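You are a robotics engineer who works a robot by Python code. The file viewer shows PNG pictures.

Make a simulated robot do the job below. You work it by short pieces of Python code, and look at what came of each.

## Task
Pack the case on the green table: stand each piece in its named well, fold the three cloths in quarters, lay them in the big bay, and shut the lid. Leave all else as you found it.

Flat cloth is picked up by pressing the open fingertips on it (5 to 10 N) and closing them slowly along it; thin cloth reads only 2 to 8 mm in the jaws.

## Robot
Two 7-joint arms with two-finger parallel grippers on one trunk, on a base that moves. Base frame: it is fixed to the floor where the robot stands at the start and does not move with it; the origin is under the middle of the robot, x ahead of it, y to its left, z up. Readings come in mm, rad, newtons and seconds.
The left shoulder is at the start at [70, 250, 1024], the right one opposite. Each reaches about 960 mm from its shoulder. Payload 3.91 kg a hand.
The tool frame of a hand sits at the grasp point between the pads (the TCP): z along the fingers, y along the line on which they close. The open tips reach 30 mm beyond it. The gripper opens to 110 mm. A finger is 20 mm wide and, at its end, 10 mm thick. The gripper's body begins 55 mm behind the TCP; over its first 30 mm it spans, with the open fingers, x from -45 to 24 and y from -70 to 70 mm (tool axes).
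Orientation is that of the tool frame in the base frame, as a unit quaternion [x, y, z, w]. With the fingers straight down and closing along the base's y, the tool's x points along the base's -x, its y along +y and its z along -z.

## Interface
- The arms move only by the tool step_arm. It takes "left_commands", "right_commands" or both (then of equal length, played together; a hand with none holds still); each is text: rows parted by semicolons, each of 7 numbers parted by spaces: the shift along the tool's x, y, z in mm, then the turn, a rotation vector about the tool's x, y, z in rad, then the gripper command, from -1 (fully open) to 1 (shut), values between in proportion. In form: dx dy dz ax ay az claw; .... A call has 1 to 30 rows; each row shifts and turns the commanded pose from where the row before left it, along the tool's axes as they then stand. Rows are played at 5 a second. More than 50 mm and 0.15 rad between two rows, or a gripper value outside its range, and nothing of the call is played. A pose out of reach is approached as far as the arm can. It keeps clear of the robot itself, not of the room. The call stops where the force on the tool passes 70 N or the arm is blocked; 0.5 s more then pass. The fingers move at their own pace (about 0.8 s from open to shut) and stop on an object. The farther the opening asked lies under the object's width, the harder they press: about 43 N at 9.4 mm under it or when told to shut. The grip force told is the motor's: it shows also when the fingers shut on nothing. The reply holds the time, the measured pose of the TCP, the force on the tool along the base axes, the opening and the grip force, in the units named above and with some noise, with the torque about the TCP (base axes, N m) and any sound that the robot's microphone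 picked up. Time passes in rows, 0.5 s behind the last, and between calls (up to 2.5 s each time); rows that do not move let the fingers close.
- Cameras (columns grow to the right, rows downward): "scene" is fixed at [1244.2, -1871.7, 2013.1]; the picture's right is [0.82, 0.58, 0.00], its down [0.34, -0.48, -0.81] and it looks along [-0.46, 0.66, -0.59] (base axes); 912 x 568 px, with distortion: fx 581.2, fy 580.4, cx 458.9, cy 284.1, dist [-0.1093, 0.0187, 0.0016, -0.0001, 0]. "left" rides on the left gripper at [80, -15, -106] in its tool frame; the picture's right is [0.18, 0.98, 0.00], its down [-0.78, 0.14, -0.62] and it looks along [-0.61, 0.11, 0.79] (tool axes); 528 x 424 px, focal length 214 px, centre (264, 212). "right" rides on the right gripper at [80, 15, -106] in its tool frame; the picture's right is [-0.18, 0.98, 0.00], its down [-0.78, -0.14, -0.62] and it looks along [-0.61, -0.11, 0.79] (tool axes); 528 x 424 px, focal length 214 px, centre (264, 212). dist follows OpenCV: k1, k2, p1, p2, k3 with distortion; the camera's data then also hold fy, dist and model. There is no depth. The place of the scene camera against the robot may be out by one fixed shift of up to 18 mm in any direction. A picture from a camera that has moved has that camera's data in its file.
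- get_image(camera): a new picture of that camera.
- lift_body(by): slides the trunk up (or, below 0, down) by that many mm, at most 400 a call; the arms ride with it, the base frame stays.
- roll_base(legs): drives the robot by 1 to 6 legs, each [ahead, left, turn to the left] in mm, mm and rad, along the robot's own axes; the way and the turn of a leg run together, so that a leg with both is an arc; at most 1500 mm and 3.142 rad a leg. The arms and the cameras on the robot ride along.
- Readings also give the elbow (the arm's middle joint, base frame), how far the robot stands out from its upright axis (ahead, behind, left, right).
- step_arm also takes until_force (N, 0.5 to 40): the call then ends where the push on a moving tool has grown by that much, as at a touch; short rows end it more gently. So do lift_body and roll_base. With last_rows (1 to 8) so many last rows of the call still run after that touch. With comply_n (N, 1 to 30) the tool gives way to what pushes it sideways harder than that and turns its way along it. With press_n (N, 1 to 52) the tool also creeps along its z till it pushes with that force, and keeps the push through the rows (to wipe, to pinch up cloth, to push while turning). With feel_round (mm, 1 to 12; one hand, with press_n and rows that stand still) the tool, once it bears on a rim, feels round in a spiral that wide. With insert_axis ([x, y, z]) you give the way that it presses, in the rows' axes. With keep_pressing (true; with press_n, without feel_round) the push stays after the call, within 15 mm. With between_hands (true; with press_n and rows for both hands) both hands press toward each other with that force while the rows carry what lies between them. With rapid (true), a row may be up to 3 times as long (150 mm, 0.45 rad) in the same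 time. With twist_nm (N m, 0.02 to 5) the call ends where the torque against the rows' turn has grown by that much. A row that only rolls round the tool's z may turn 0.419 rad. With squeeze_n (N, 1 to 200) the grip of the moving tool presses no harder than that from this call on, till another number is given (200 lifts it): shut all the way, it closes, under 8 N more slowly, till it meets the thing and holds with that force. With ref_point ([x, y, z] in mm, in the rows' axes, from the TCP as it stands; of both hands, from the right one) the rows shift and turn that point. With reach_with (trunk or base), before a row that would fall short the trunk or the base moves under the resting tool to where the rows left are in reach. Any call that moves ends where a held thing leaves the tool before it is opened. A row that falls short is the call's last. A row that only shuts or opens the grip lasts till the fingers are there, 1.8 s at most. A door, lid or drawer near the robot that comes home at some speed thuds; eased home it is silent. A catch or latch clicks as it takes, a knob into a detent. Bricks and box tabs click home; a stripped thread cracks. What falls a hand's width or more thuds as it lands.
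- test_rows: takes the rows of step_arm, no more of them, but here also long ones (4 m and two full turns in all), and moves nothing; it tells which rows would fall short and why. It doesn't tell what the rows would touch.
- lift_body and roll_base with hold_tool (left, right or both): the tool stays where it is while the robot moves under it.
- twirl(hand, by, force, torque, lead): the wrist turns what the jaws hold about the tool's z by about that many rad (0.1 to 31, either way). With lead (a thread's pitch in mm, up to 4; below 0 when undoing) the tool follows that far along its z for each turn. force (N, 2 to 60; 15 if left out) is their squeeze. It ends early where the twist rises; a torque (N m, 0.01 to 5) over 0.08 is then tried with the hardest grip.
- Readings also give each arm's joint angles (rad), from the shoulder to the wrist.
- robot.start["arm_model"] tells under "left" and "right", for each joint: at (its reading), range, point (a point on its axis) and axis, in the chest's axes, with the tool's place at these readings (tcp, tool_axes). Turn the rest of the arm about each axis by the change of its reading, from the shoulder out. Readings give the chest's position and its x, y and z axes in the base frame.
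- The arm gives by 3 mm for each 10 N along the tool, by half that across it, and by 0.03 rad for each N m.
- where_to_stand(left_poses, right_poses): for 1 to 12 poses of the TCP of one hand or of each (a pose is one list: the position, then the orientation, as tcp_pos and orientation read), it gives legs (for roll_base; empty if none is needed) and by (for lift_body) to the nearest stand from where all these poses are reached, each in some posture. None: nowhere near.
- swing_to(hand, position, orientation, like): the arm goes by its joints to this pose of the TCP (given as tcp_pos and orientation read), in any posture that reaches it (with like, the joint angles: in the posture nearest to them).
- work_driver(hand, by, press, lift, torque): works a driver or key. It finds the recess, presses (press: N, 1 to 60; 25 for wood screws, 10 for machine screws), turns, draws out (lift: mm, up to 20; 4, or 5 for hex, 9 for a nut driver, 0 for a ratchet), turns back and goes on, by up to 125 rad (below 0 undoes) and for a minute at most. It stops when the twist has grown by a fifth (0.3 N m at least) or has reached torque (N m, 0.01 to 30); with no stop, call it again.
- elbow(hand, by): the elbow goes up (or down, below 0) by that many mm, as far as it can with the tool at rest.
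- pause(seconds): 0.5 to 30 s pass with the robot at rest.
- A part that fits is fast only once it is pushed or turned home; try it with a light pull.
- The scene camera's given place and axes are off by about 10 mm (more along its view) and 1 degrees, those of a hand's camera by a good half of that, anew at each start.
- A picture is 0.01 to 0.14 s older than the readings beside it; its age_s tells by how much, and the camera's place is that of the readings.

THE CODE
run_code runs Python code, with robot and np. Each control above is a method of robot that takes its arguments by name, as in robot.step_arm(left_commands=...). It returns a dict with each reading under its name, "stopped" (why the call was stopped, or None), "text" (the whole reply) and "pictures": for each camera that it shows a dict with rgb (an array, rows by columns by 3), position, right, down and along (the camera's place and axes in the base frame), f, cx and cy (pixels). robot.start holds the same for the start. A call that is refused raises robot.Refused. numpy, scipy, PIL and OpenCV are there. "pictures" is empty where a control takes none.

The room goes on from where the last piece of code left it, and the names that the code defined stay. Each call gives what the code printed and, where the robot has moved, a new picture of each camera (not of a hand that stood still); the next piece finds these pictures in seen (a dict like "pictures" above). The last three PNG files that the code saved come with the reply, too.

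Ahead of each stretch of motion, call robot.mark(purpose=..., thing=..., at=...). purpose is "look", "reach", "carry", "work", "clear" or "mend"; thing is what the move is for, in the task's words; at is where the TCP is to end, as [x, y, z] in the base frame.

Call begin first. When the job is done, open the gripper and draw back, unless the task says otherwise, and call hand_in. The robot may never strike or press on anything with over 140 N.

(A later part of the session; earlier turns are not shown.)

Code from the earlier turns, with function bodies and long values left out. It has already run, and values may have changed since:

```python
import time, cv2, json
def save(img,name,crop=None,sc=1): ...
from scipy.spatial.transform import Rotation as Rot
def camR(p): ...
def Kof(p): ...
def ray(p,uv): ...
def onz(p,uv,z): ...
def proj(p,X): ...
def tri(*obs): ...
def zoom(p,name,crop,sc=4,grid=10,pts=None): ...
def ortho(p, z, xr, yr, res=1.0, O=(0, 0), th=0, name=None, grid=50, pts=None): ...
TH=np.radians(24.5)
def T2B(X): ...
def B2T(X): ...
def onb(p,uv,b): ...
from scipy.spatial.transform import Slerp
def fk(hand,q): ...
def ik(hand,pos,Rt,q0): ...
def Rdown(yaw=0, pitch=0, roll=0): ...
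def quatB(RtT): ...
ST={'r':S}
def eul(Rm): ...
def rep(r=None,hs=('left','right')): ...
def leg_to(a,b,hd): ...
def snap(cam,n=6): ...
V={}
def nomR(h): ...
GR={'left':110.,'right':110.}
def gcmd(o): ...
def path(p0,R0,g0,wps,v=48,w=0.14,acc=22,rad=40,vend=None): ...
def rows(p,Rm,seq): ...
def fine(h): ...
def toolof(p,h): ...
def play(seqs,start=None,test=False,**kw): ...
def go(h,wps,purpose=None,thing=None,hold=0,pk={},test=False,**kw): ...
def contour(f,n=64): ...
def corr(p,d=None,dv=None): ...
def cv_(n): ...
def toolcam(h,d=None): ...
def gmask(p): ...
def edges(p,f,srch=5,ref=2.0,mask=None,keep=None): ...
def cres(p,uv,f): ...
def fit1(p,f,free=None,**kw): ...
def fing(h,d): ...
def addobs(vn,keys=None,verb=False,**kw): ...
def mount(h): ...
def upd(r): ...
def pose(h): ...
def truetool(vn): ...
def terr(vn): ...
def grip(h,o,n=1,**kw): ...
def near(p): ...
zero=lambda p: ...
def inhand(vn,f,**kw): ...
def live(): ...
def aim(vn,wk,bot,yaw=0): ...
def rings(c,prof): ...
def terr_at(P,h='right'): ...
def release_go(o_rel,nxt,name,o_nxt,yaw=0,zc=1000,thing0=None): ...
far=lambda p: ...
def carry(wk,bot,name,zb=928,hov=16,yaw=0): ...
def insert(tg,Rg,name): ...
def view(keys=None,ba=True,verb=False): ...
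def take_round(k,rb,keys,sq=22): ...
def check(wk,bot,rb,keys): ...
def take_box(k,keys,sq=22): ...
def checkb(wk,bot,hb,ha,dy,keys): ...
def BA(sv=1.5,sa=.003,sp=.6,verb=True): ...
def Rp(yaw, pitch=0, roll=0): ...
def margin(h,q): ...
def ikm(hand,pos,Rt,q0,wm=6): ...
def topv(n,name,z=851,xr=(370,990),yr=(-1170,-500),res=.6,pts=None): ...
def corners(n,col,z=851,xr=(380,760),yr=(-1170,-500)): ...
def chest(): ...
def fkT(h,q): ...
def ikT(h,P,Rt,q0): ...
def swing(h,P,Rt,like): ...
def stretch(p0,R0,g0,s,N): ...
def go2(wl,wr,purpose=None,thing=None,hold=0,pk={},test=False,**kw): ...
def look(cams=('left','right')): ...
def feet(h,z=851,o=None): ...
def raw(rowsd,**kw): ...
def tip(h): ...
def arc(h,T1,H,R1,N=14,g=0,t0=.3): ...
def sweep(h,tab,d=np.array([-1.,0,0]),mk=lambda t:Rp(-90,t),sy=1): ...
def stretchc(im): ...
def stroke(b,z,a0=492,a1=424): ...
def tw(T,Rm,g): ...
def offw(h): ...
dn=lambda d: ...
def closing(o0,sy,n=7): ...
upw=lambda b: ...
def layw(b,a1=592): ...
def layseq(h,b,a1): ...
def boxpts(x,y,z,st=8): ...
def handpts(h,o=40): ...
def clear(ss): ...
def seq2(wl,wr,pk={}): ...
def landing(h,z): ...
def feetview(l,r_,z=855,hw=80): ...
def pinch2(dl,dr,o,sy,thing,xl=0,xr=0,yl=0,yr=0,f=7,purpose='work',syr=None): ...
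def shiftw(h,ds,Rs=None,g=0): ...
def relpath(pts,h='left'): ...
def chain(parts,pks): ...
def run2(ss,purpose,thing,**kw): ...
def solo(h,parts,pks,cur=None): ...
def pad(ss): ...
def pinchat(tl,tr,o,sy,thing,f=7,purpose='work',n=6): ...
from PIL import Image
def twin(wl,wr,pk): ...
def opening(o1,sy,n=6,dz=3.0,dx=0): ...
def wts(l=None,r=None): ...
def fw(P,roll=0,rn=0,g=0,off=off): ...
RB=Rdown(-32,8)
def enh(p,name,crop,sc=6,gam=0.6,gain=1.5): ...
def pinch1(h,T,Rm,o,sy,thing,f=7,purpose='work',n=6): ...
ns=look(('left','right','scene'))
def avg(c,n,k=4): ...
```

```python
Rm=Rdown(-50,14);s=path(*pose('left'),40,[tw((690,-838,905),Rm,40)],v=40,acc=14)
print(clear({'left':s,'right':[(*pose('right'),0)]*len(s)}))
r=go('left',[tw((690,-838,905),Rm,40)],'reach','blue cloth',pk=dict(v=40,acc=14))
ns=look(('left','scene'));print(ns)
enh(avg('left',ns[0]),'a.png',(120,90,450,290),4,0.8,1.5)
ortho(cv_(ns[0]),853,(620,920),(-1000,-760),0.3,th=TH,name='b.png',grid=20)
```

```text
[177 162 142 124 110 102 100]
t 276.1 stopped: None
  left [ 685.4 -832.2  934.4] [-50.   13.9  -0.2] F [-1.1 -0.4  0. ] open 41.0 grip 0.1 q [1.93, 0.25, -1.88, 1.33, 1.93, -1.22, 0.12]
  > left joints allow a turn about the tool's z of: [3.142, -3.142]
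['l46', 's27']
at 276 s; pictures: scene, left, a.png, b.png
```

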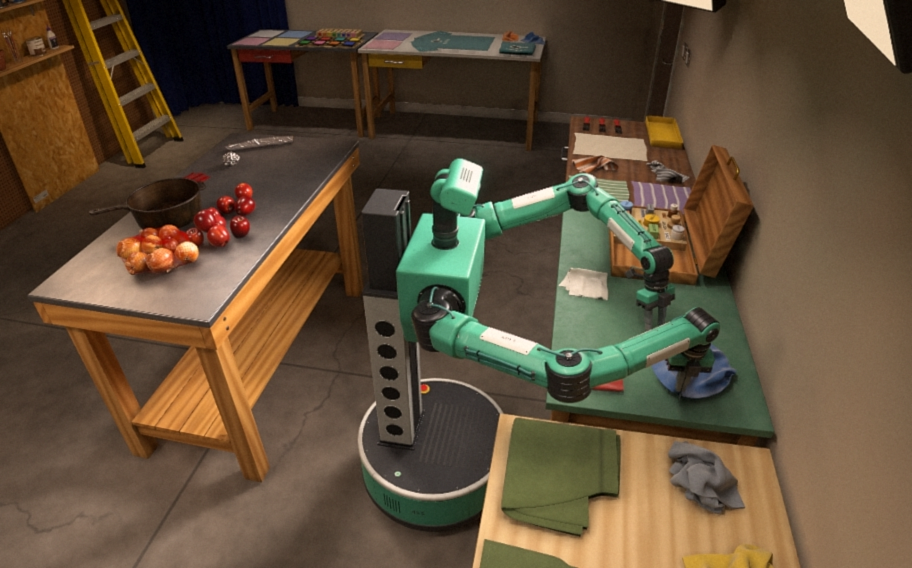

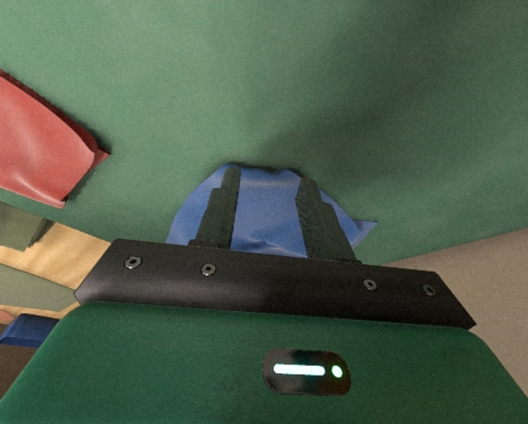

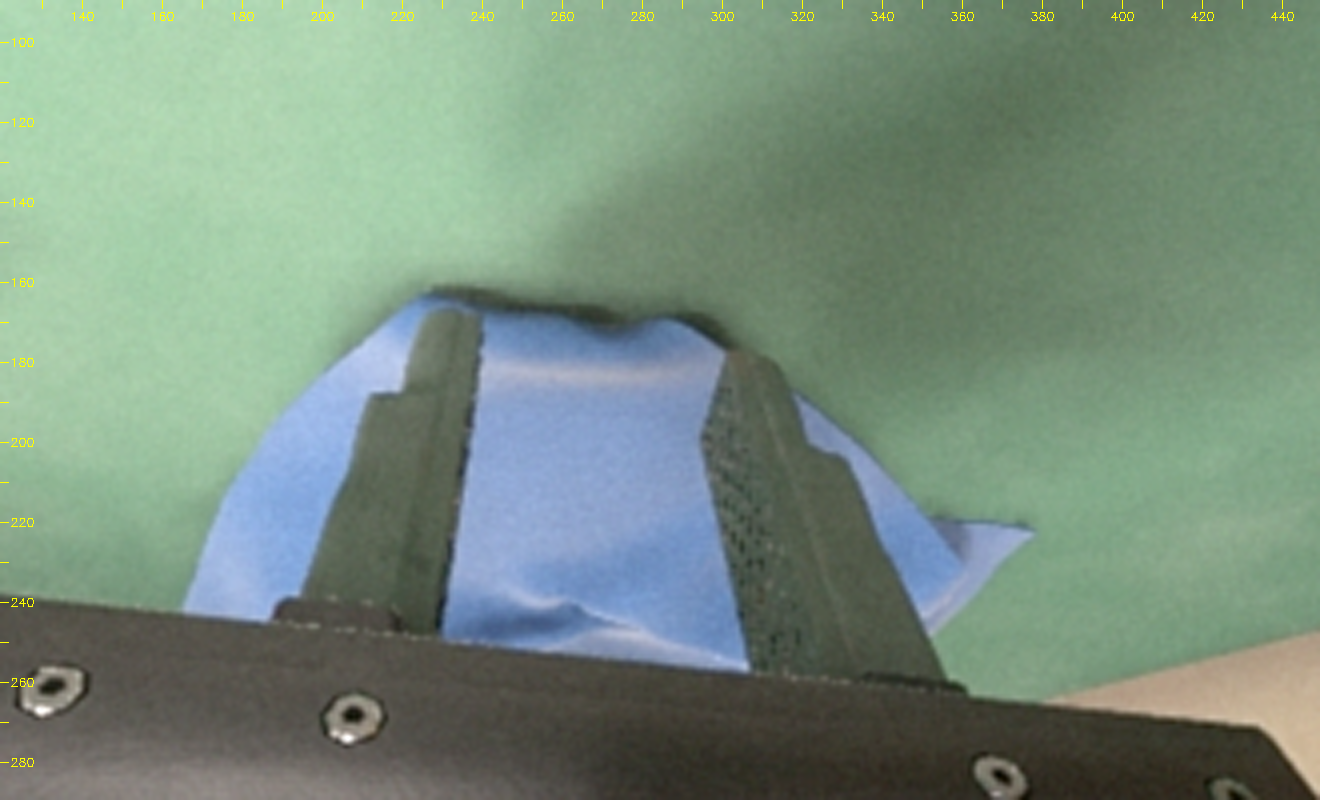

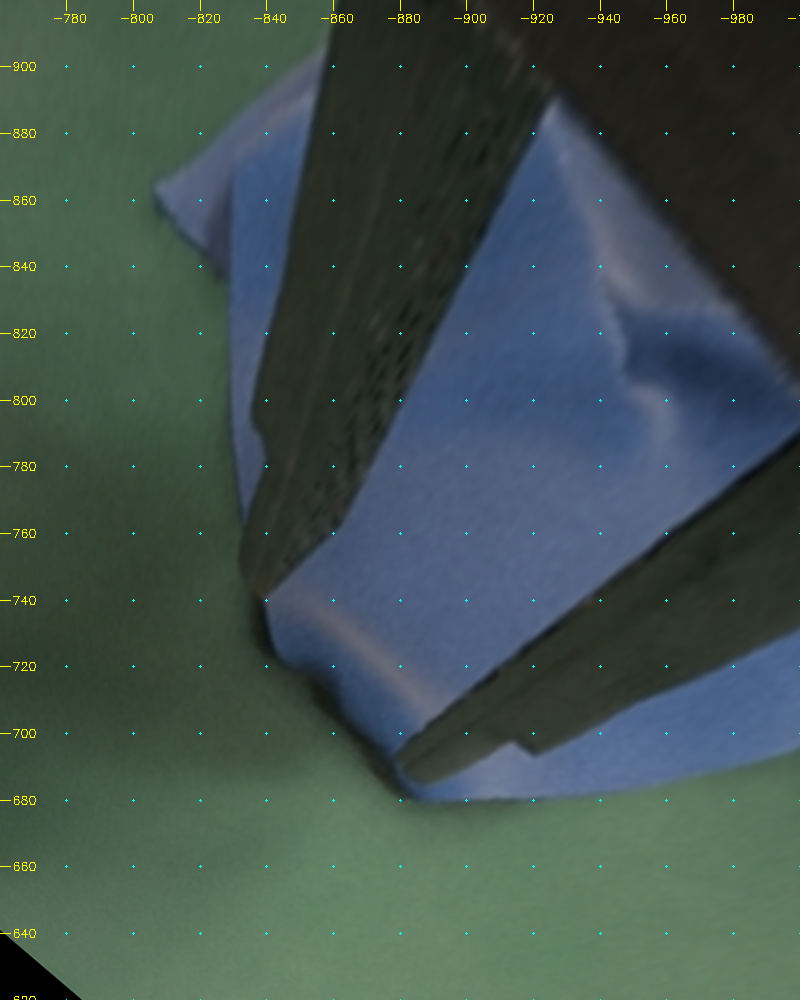

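```python
print(tip('left').round(), tip('right').round(), GR)
TR_=tip('right')
for lean in (18,25,32):
    for pl in (0,10,16):
        RL=Rdown(3,pl);RR=Rp(-84,0,lean);TL=np.array([693+pl*.3,-918,855.])
        print(lean,pl,clear({'left':[tw(TL-RL[:,2]*40,RL,40),tw(TL,RL,40),tw(TL-RL[:,1]*20,RL,0)],'right':[tw(TR_,RR,0)]*3}),
              np.round(ikT('right',tw(TR_,RR,0)[0],RR,ST['r']['right_joint angles'])[0],2).tolist())
```

```text
[ 690. -838.  905.] [  741. -1071.   892.] {'left': 40.0, 'right': 0.0}
18 0 [24 39 30] [1.7, 0.64, -1.59, 1.13, -1.23, 1.51, -1.16]
18 10 [26 35 25] [1.7, 0.64, -1.59, 1.13, -1.23, 1.51, -1.16]
18 16 [34 38 30] [1.7, 0.64, -1.59, 1.13, -1.23, 1.51, -1.16]
25 0 [42 56 43] [1.62, 0.67, -1.47, 1.12, -1.21, 1.51, -1.19]
25 10 [43 53 39] [1.62, 0.67, -1.47, 1.12, -1.21, 1.51, -1.19]
25 16 [49 55 41] [1.62, 0.67, -1.47, 1.12, -1.21, 1.51, -1.19]
32 0 [61 74 58] [1.58, 0.69, -1.41, 1.11, -1.14, 1.47, -1.23]
32 10 [62 71 54] [1.58, 0.69, -1.41, 1.11, -1.14, 1.47, -1.23]
32 16 [66 72 55] [1.58, 0.69, -1.41, 1.11, -1.14, 1.47, -1.23]
at 276 s; pictures: none, as the robot has not moved
```

```python
RL=Rdown(3,6);RR=Rp(-84,0,23);TL=np.array([694.5,-918,855.])
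wl=[tw((688,-880,903),Rdown(-18,10),40),tw(TL-RL[:,2]*32,RL,40)]
wr=[tw(TR_+[0,0,-4],RR,0)]
ss=seq2(wl,wr,dict(v=40,acc=14,rad=30));print(len(ss['left']),clear(ss))
robot.mark(purpose='reach',thing='blue cloth',at=[float(x) for x in T2B(ss['left'][-1][0])]);r=play(ss);rep(r)
ns=look(('left','right'));print(ns)
enh(avg('left',ns[0]),'a.png',(120,90,450,290),4,0.8,1.5)
ortho(cv_(ns[0]),853,(630,800),(-1040,-800),0.25,th=TH,name='b.png',grid=20,pts=landing('left',854)[0])
```

```text
9 [96 87 76 67 59 50 41 38 38]
t 278.9 stopped: None
  left [ 688.5 -918.7  916. ] [ 2.9  6.4 -0. ] F [-0.5 -0.3 -0.3] open 41.0 grip 0.1 q [1.95, -0.07, -2.0, 1.04, 2.04, -1.33, 1.03]
  right [  741.3 -1083.1   915.9] [-83.3 -22.5   2.8] F [-0.2 -0.7 -0.1] open 2.3 grip 40.4 q [1.63, 0.67, -1.48, 1.15, -1.24, 1.51, -1.17]
  > left joints allow a turn about the tool's z of: [4.014, -2.094]
  > right joints allow a turn about the tool's z of: [4.538, -1.745]
['l47', 'r71']
at 279 s; pictures: scene, right, left, a.png, b.png
```

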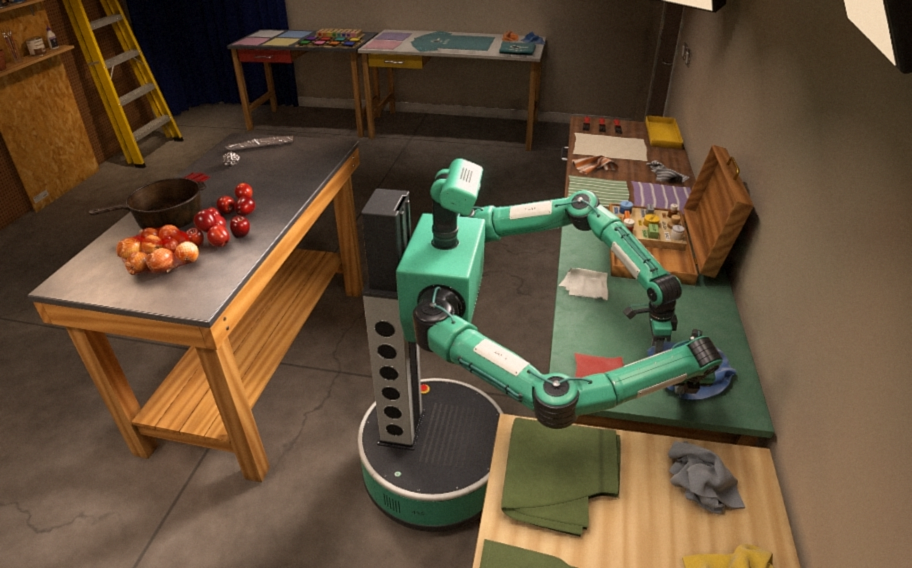

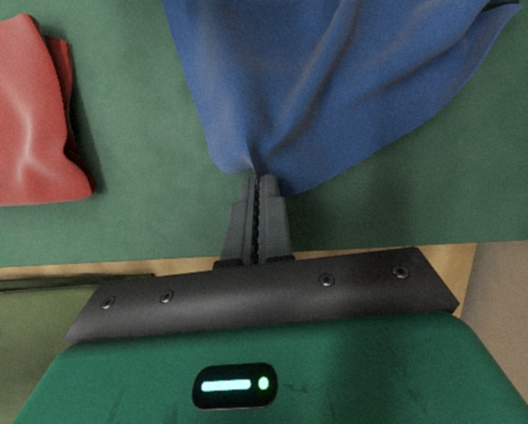

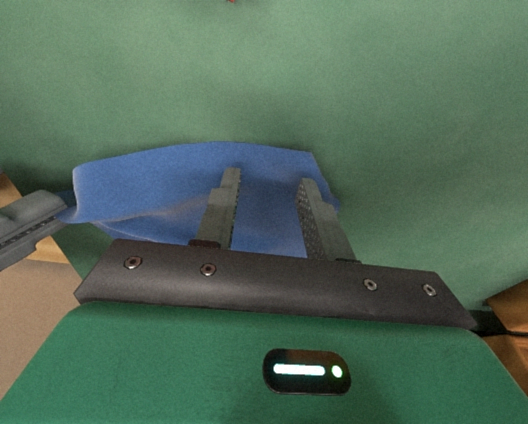

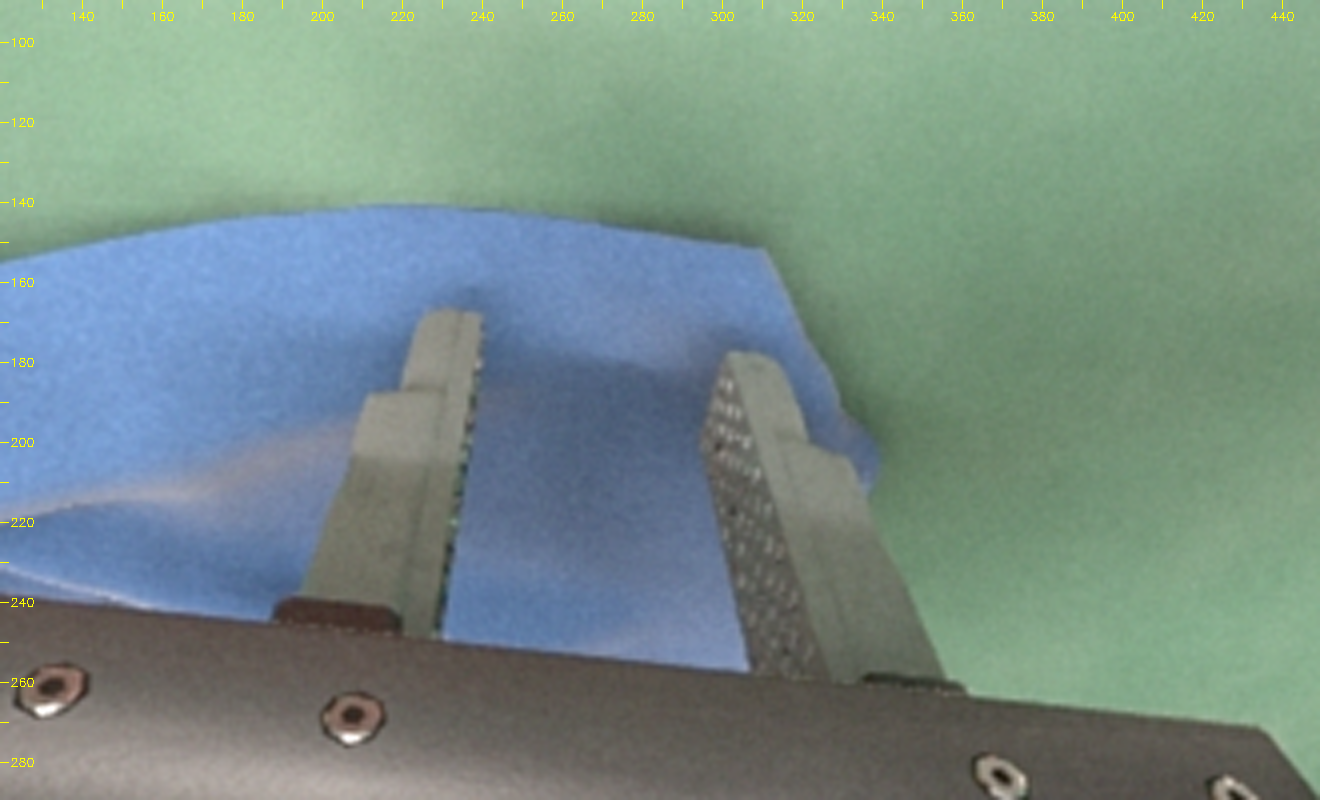

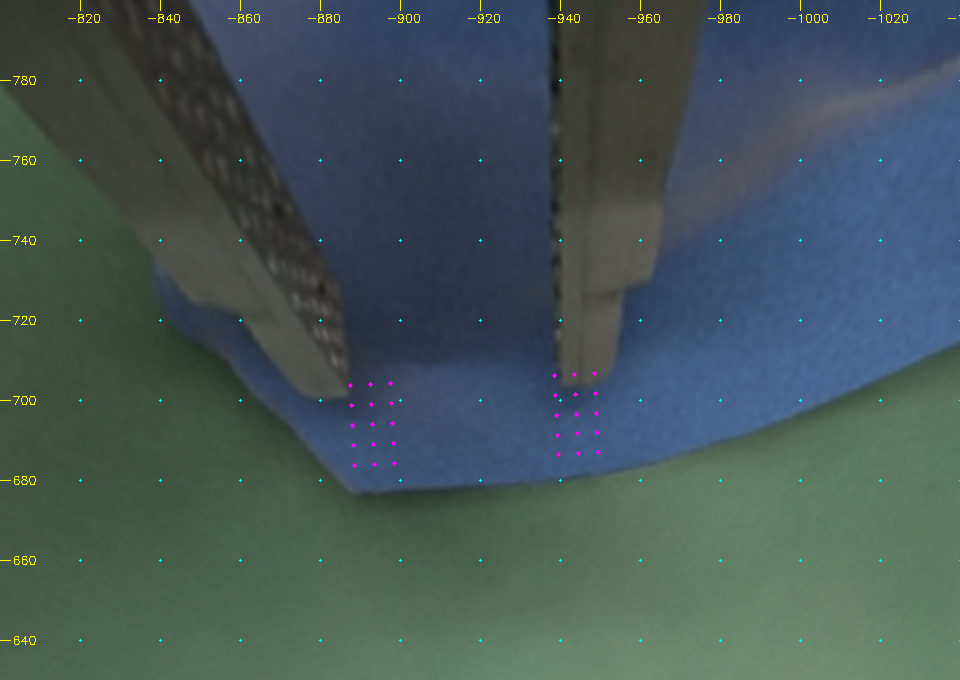

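```python
r=pinch1('left',(691.5,-919,855),RL,40,-20,'blue cloth',purpose='reach')
ns=look(('left','right'));print(ns,tip('left').round(),tip('right').round())
ortho(cv_(ns[0]),853,(630,800),(-1040,-800),0.25,th=TH,name='b.png',grid=20)
```

```text
t 280.5 stopped: None
  left [ 688.5 -918.8  885.9] [3.3 5.9 0.4] F [-1.3  0.4  6.3] open 40.1 grip 0.6 q [1.9, -0.08, -2.01, 1.04, 2.0, -1.32, 1.05]
  > left joints allow a turn about the tool's z of: [4.014, -2.094]
t 282.3 stopped: None
  left [ 689.8 -938.   885.8] [3.2 5.9 0.1] F [-0.7  1.5  7.1] open 2.3 grip 36.9 q [1.88, -0.13, -2.0, 0.98, 2.0, -1.33, 1.04]
  > left joints allow a turn about the tool's z of: [4.014, -2.094]
['l48', 'r72'] [ 693. -938.  856.] [  741. -1071.   889.]
at 282 s; pictures: scene, left, b.png
```

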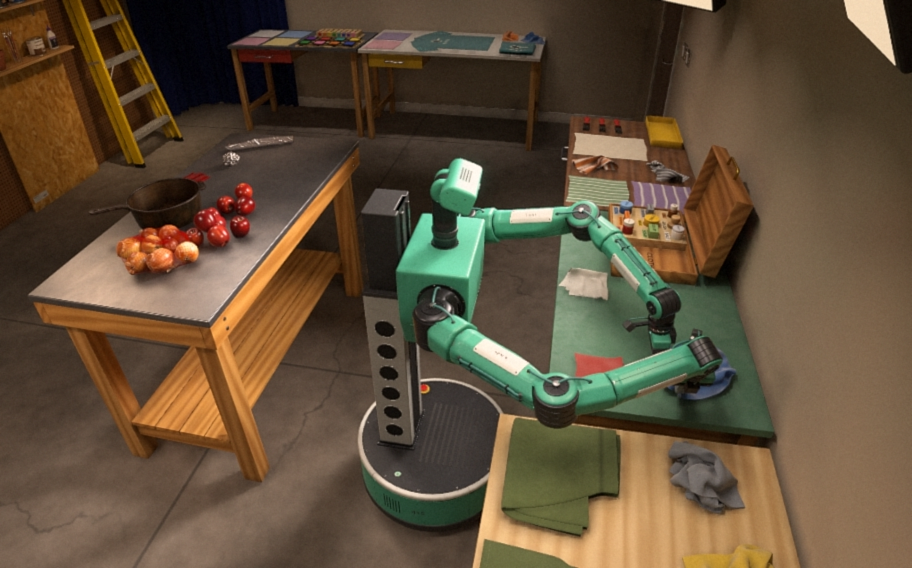

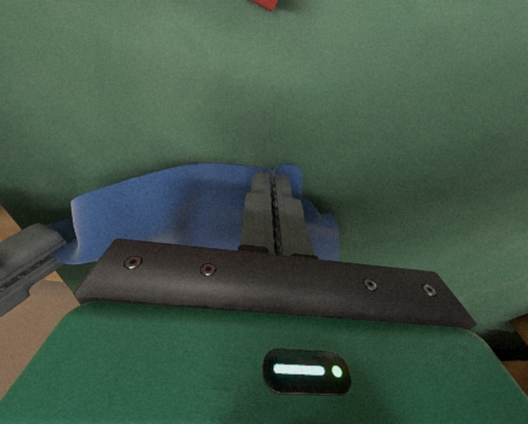

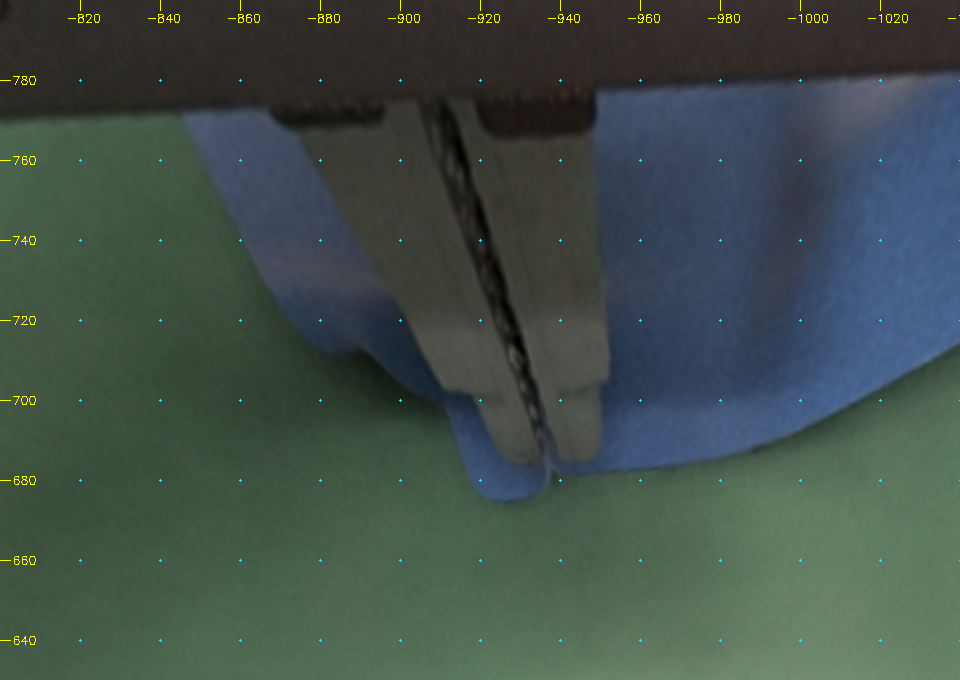

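```python
wl=[tw((693,-932,885),Rp(3,6,-3),0),tw((700,-850,1030),Rp(2,10,-10),0),tw((700,-765,1140),Rp(0,12,-12),0)]
wr=[tw((735,-1064,900),Rp(-84,0,23),0),tw((712,-986,1018),Rp(-87,8,24),0),tw((704,-900,1113),Rp(-90,12,24),0)]
ss=twin(wl,wr,dict(v=32,acc=9,rad=40));print(len(ss['left']),clear(ss))
print([round(float(np.linalg.norm((a[0]+a[1][:,2]*30)-(b[0]+b[1][:,2]*30)))) for a,b in zip(ss['left'],ss['right'])])
play(ss,test=True)
```

```text
14 [28 26 28 32 35 38 40 42 42 42 41 41 41 41]
[144, 141, 138, 137, 137, 136, 137, 137, 137, 137, 137, 137, 138, 138]
every row is in reach
at 282 s; pictures: scene
```

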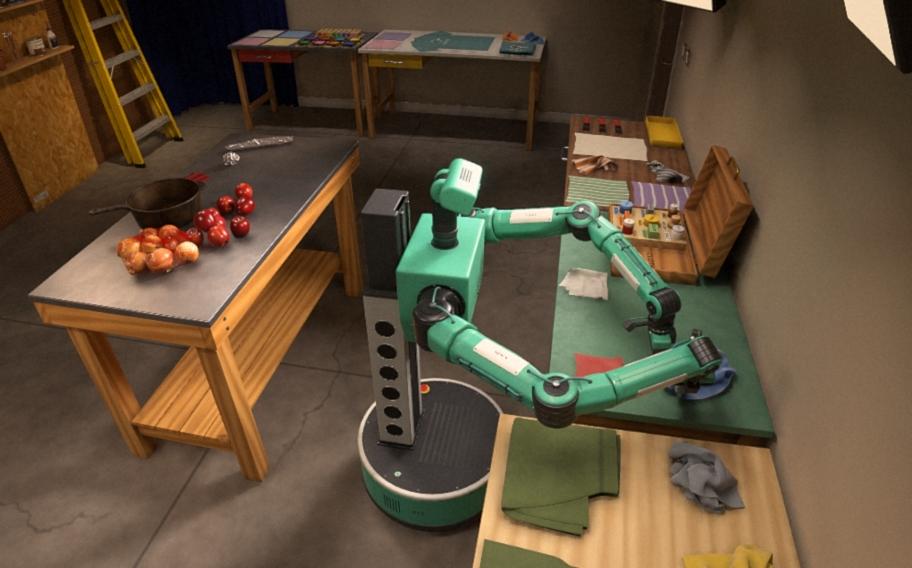

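```python
r=run2(ss,'work','blue cloth')
ns=look(('left','right','scene'));print(ns)
enh(avg('scene',ns[2]),'a.png',(610,230,740,380),7,0.8,1.3)
enh(avg('left',ns[0]),'b.png',(60,0,460,260),3,0.8,1.5)
enh(avg('right',ns[1]),'c.png',(100,0,440,260),3,0.8,1.5)
```

```text
t 286.7 stopped: None
  left [ 692.8 -759.5 1165.2] [  2.8  11.4 -12.3] F [-0.8 -0.2  0. ] open 2.3 grip 35.9 q [2.2, 0.29, -1.81, 1.08, 2.13, -1.52, 0.79]
  right [ 699.2 -912.4 1139.5] [-90.3 -24.1  11.7] F [-0.1 -0.4  0. ] open 2.3 grip 40.4 q [1.95, 0.44, -1.42, 1.22, -1.24, 1.51, -0.64]
  > left joints allow a turn about the tool's z of: [3.84, -2.443]
  > right joints allow a turn about the tool's z of: [4.014, -2.269]
['l49', 'r73', 's28']
at 287 s; pictures: scene, right, left, a.png, b.png, c.png
```

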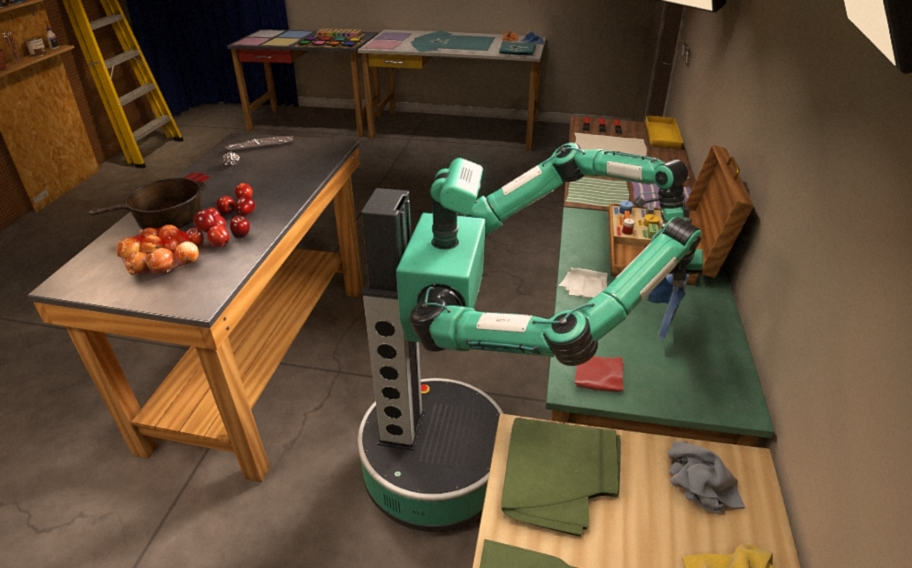

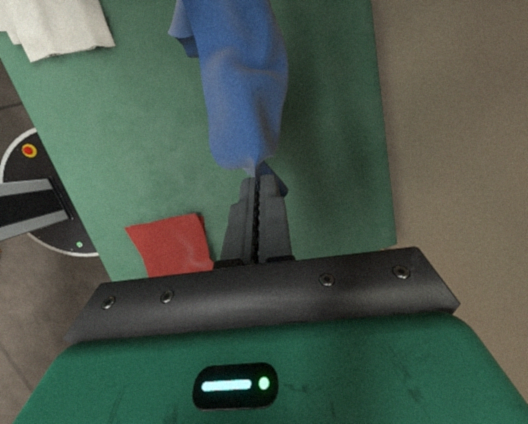

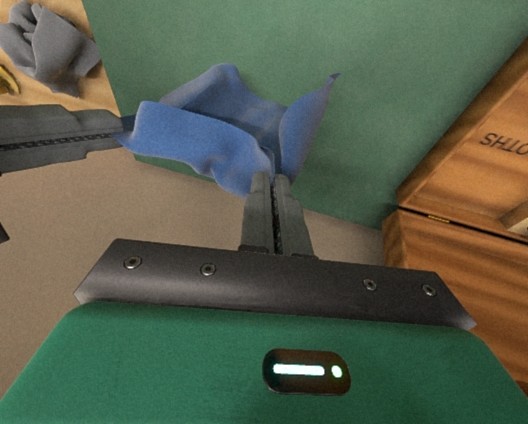

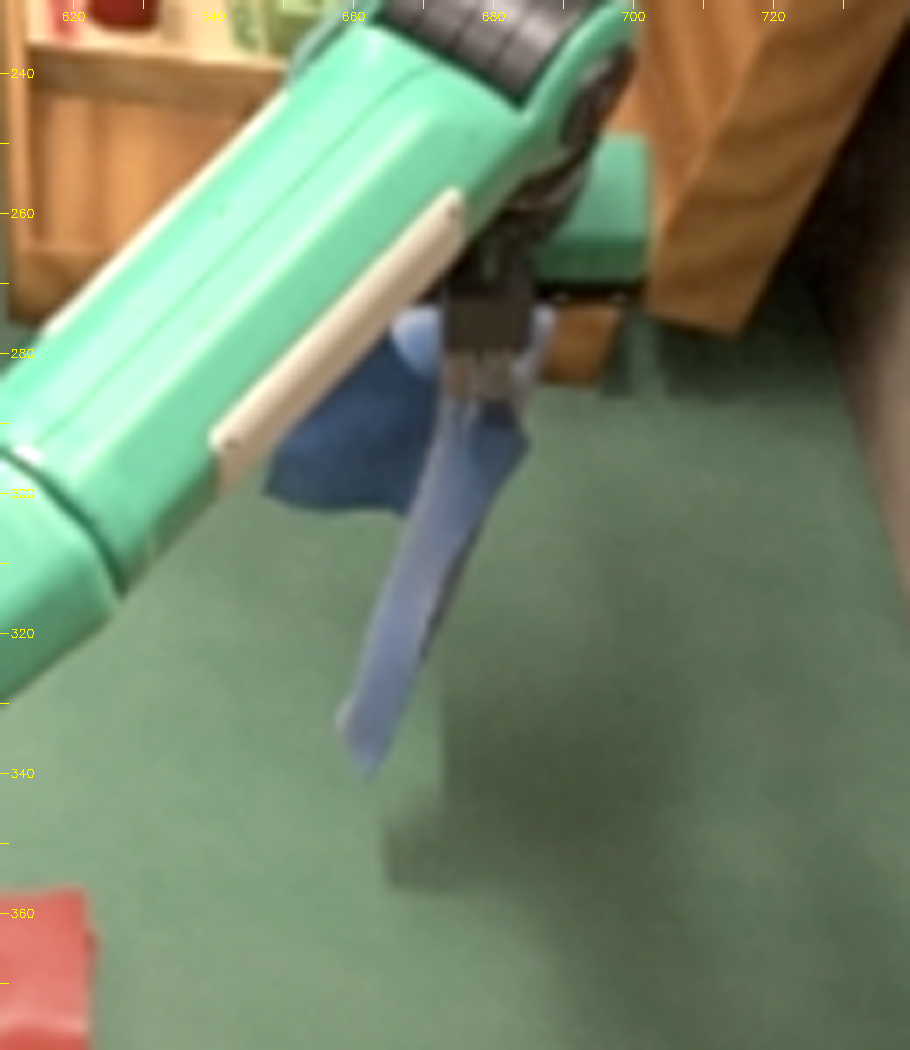

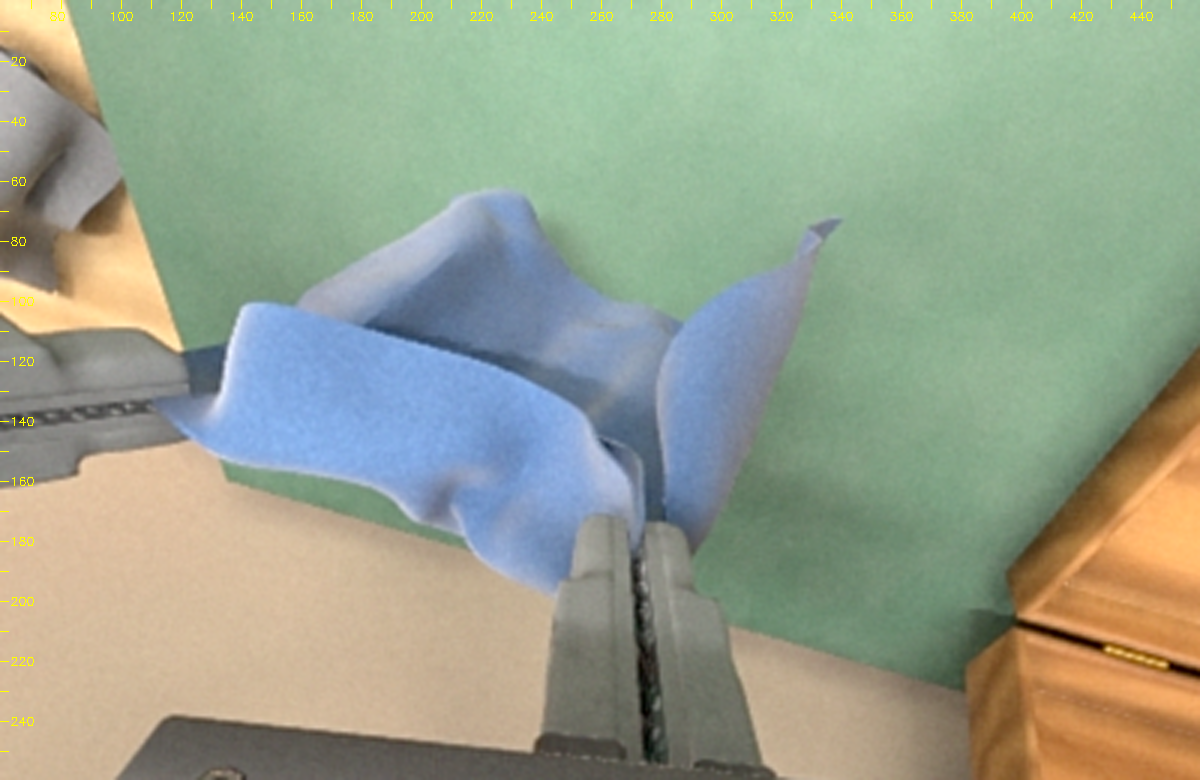

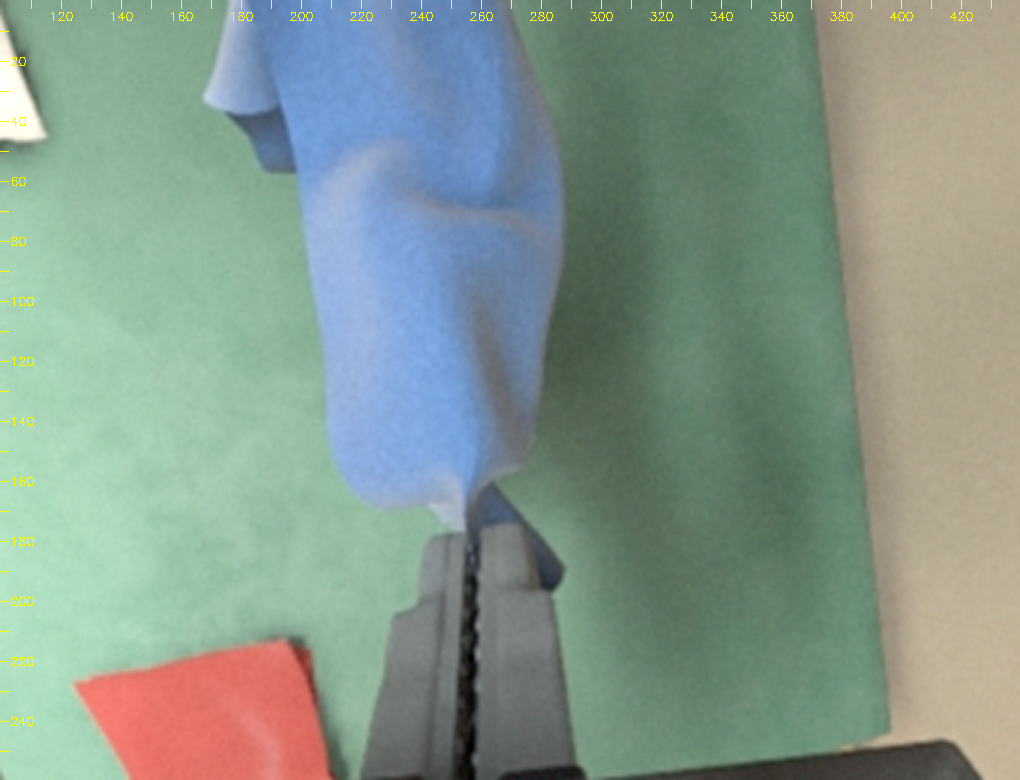

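```python
L=cv_('l49');S=cv_('s28');Rr_=cv_('r73')
def ep(c,uv,others,zs):
    for z in zs:
        q=onz(c,uv,z);print('  ',B2T(q).round(),[proj(o,q).round(1).tolist() for o in others])
print('flap tip');ep(L,(340,72.5),(S,Rr_),(900,920,940,960,980,1000,1040,1080))
print('flap bend');ep(L,(328,77),(S,Rr_),(920,960,1000,1040,1080))
print('scene bottom tip');ep(S,(662,340.5),(L,Rr_),(870,885,900,915,930))
print('scene bottom bump');ep(S,(657.7,332.5),(L,Rr_),(885,900,915,930,945))
print('scene flap corner');ep(S,(647,300),(L,Rr_),(900,920,940,960,980,1000))
print('right flap');ep(Rr_,(168,33),(L,S),(920,960,1000,1040,1080))
print('right flap low');ep(Rr_,(188,57),(L,S),(900,920,940,960,1000))
```

```text
flap tip
   [ 677. -722.  900.] [[647.9, 303.4], [197.3, 59.5]]
   [ 673. -724.  920.] [[647.7, 298.5], [191.9, 55.2]]
   [ 668. -726.  940.] [[647.6, 293.7], [185.7, 50.2]]
   [ 664. -728.  960.] [[647.4, 288.7], [178.6, 44.5]]
   [ 659. -731.  980.] [[647.3, 283.7], [170.3, 37.9]]
   [ 655. -733. 1000.] [[647.1, 278.6], [160.6, 30.2]]
   [ 646. -737. 1040.] [[646.8, 268.1], [135.1, 9.8]]
   [ 637. -741. 1080.] [[646.4, 257.4], [95.9, -21.6]]
flap bend
   [ 681. -737.  920.] [[650.7, 301.3], [200.6, 63.9]]
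   [ 671. -739.  960.] [[650.1, 291.1], [187.5, 53.4]]
   [ 661. -742. 1000.] [[649.4, 280.6], [169.9, 39.3]]
   [ 651. -745. 1040.] [[648.7, 269.8], [144.8, 19.3]]
   [ 641. -748. 1080.] [[648.0, 258.8], [106.4, -11.4]]
scene bottom tip
   [ 715. -858.  870.] [[246.9, 71.5], [246.7, 148.2]]
   [ 711. -876.  885.] [[233.2, 67.6], [247.1, 159.0]]
   [ 706. -894.  900.] [[218.4, 63.4], [247.6, 170.3]]
   [ 701. -913.  915.] [[202.4, 58.9], [248.1, 182.3]]
   [ 696. -931.  930.] [[184.9, 53.9], [248.6, 195.1]]
scene bottom bump
   [ 701. -842.  885.] [[255.7, 66.3], [236.0, 139.8]]
   [ 696. -860.  900.] [[241.2, 62.0], [236.3, 151.1]]
   [ 692. -879.  915.] [[225.3, 57.2], [236.6, 163.1]]
   [ 687. -897.  930.] [[208.1, 52.1], [236.9, 175.9]]
   [ 682. -916.  945.] [[189.2, 46.4], [237.3, 189.5]]
scene flap corner
   [ 675. -705.  900.] [[352.9, 74.6], [192.4, 46.6]]
   [ 670. -732.  920.] [[334.8, 68.2], [191.8, 62.2]]
   [ 664. -760.  940.] [[314.3, 61.1], [191.1, 79.2]]
   [ 658. -787.  960.] [[290.8, 52.9], [190.4, 97.9]]
   [ 652. -815.  980.] [[263.9, 43.5], [189.5, 118.5]]
   [ 647. -842. 1000.] [[232.4, 32.5], [188.6, 141.3]]
right flap
   [ 650. -693.  920.] [[373.3, 58.5], [640.0, 291.8]]
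   [ 656. -715.  960.] [[355.3, 67.6], [644.5, 285.8]]
   [ 661. -736. 1000.] [[333.6, 78.6], [649.3, 279.5]]
   [ 666. -758. 1040.] [[306.8, 92.2], [654.3, 272.9]]
   [ 672. -780. 1080.] [[273.0, 109.3], [659.5, 266.0]]
right flap low
   [ 665. -716.  900.] [[348.3, 63.4], [643.9, 301.8]]
   [ 667. -725.  920.] [[341.2, 67.0], [645.9, 298.5]]
   [ 668. -734.  940.] [[333.5, 71.1], [647.9, 295.2]]
   [ 670. -743.  960.] [[325.1, 75.5], [649.9, 291.8]]
   [ 674. -761. 1000.] [[305.5, 85.7], [654.2, 284.8]]
at 287 s; pictures: none, as the robot has not moved
```

```python
def pr(P,off,pl,rl=-12,rr=24,g=0):
    P=np.array(P,float);return tw(P,Rp(0,pl,rl),g),tw(P+off,Rp(-90,pl,rr),g)
o0=np.array([2,-135,-27.])
W=[pr((560,-757,1128),o0,6),pr((470,-752,1098),o0,0)]
s1=twin([w[0] for w in W],[w[1] for w in W],dict(v=34,acc=10,rad=40));print(len(s1['left']),clear(s1));play(s1,test=True)
```

```text
10 [42 42 42 42 42 43 43 43 43 43]
every row is in reach
at 287 s; pictures: scene
```

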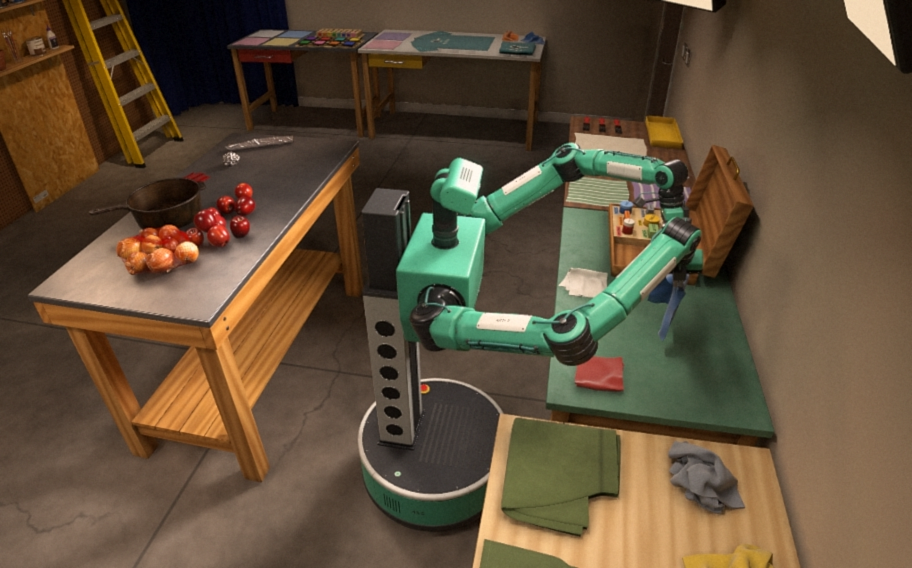

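```python
def twin2(wl,wr,pk,cur=None):
    cur=cur or {h:(*pose(h),GR[h]) for h in ('left','right')}
    sl=path(*cur['left'],wl,**pk)
    idx=path(cur['left'][0],cur['left'][1],0.,[(p,R_,float(i+1)) for i,(p,R_,g) in enumerate(wl)],**pk)
    PL=np.array([cur['left'][0]]+[w[0] for w in wl]);PR=np.array([cur['right'][0]]+[w[0] for w in wr])
    S_=Slerp(range(len(PR)),Rot.from_matrix(np.array([cur['right'][1]]+[w[1] for w in wr])));G=[cur['right'][2]]+[w[2] for w in wr]
    sr=[]
    for (p,_,t) in idx:
        t=min(t,len(PR)-1);off=np.array([np.interp(t,range(len(PR)),(PR-PL)[:,k]) for k in range(3)])
        sr.append((p+off,S_(t).as_matrix(),float(np.interp(t,range(len(PR)),G))))
    return {'left':sl,'right':sr}
def last(ss): return {h:s[-1] for h,s in ss.items()}
def cat(*a): return {h:sum([list(x[h]) for x in a],[]) for h in a[0]}
W=[pr((525,-766,1060),o0,0),pr((690,-780,900),np.array([-8,-135,-14.]),0,-10,22),pr((725,-782,874),np.array([-22,-134,0.]),0,-10,22)]
s2=twin2([w[0] for w in W],[w[1] for w in W],dict(v=28,acc=9,rad=30),last(s1));ss=cat(s1,s2);print(len(ss['left']),clear(ss));play(ss,test=True)
r=run2(ss,'work','blue cloth')
ns=look(('left','right','scene'));print(ns)
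ortho(cv_(ns[2]),853,(380,820),(-1050,-560),0.55,th=TH,name='a.png')
ortho(cv_(ns[0]),853,(380,820),(-1050,-560),0.55,th=TH,name='b.png')
```

```text
25 [42 42 42 42 42 43 43 43 43 43 43 43 43 43 42 41 41 40 39 38 37 37 37 38 38]
every row is in reach
t 292.8 stopped: None
  left [ 726.1 -777.1  903.6] [-0.3  0.5 -9.9] F [-1.3 -0.6  0.3] open 2.3 grip 35.9 q [1.85, 0.25, -1.91, 1.1, 2.05, -1.34, 0.74]
  right [ 703.1 -926.4  901.4] [-89.7 -22.1  -0. ] F [-0.7 -0.2  0.2] open 2.3 grip 39.9 q [1.63, 0.51, -1.52, 1.32, -1.28, 1.37, -0.76]
  > left joints allow a turn about the tool's z of: [3.665, -2.443]
  > right joints allow a turn about the tool's z of: [4.189, -2.269]
['l50', 'r74', 's29']
at 293 s; pictures: scene, right, left, a.png, b.png
```

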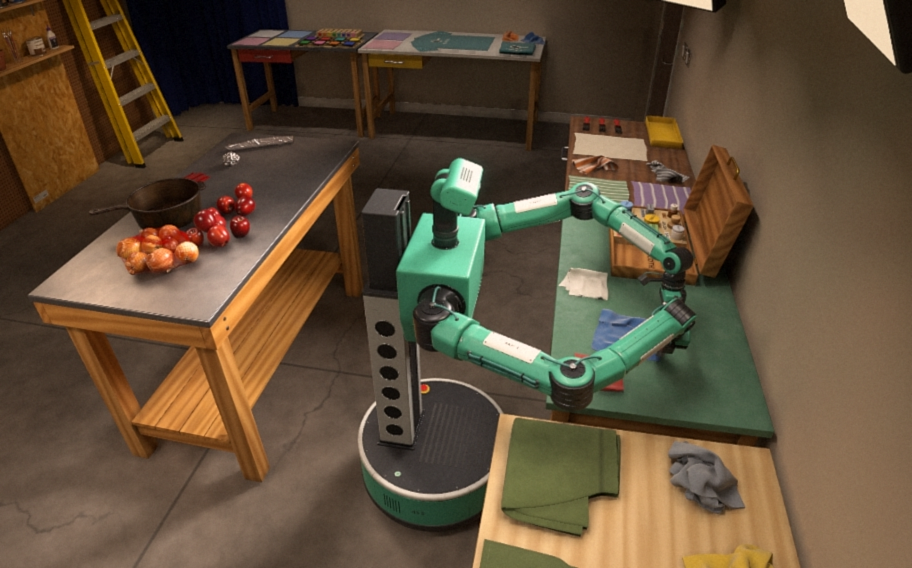

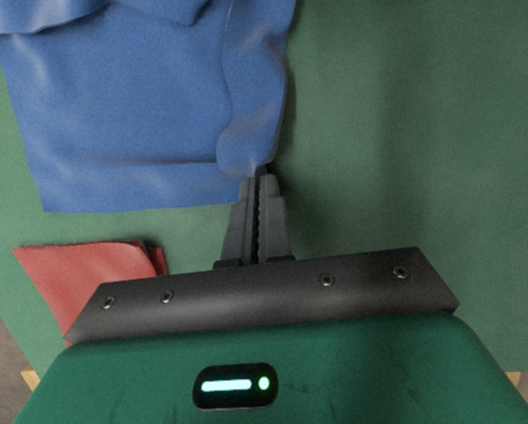

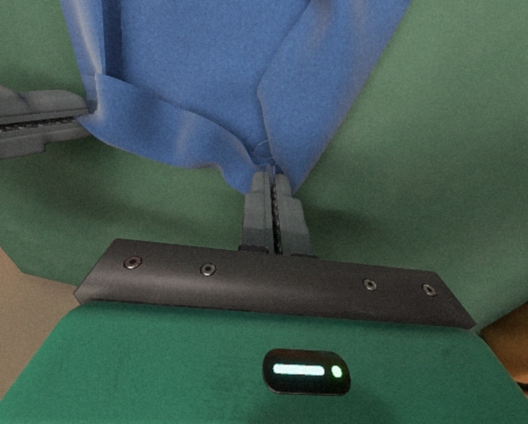

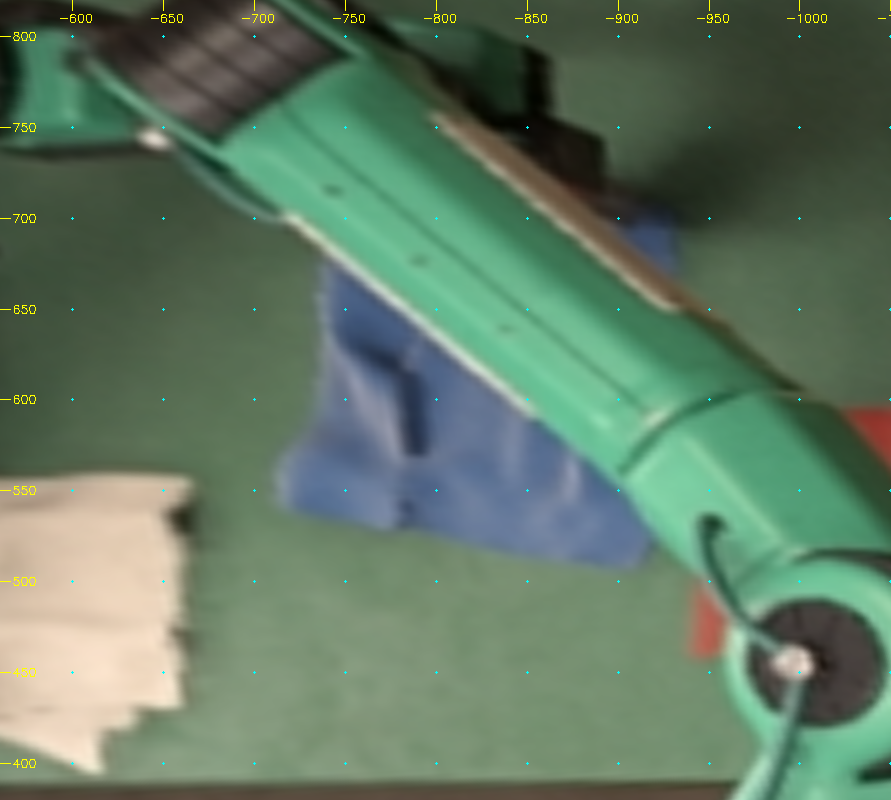

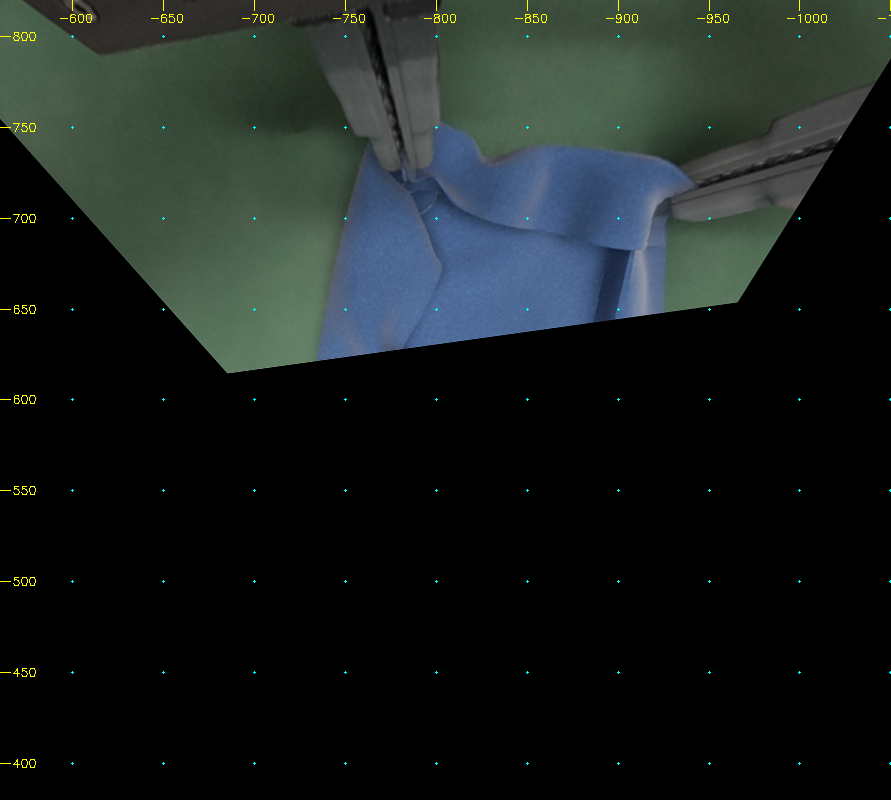

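```python
Rl,Rr=pose('left')[1],pose('right')[1];Tl,Tr=tip('left'),tip('right')
rel={'left':[tw(Tl+[0,0,1],Rl,10),tw(Tl+[0,0,3],Rl,22)],'right':[tw(Tr+[0,0,1],Rr,10),tw(Tr+[1,-1,3],Rr,22)]}
sl=path(*rel['left'][-1],[tw(Tl+[0,4,42],Rl,30),tw((560,-735,915),Rp(-12,0,-4),40)],v=42,acc=14,rad=30)
sr=path(*rel['right'][-1],[tw(Tr+[4,-16,40],Rr,30),tw((548,-912,915),Rp(-90,0,8),40)],v=42,acc=14,rad=30)
ss=pad({'left':rel['left']+sl,'right':rel['right']+sr});print(clear(ss))
r=run2(ss,'reach','blue cloth')
ns=look(('left','right','scene'));print(ns)
ortho(cv_(ns[2]),853,(440,800),(-1000,-640),0.45,th=TH,name='a.png',grid=20)
ortho(cv_(ns[0]),853,(460,720),(-940,-660),0.3,th=TH,name='b.png',grid=20)
ortho(cv_(ns[1]),853,(460,760),(-980,-700),0.3,th=TH,name='c.png',grid=20)
```

```text
[37 38 44 53 45 37 31 26 24 24]
t 295.4 stopped: None
  left [ 560.5 -732.8  944.8] [-11.7   0.5  -4.1] F [-1.1 -0.5  0. ] open 39.3 grip 0.1 q [2.08, 0.52, -1.93, 1.76, 2.02, -1.34, 0.9]
  right [ 547.9 -915.6  945. ] [-90.2  -8.1  -0.1] F [-0.3 -0.3 -0.3] open 41.2 grip 0.1 q [1.82, 0.59, -1.59, 1.82, -1.3, 1.5, -0.31]
  > left joints allow a turn about the tool's z of: [4.014, -2.443]
  > right joints allow a turn about the tool's z of: [3.84, -2.618]
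['l51', 'r75', 's30']
at 295 s; pictures: scene, right, left, a.png, b.png, c.png
```

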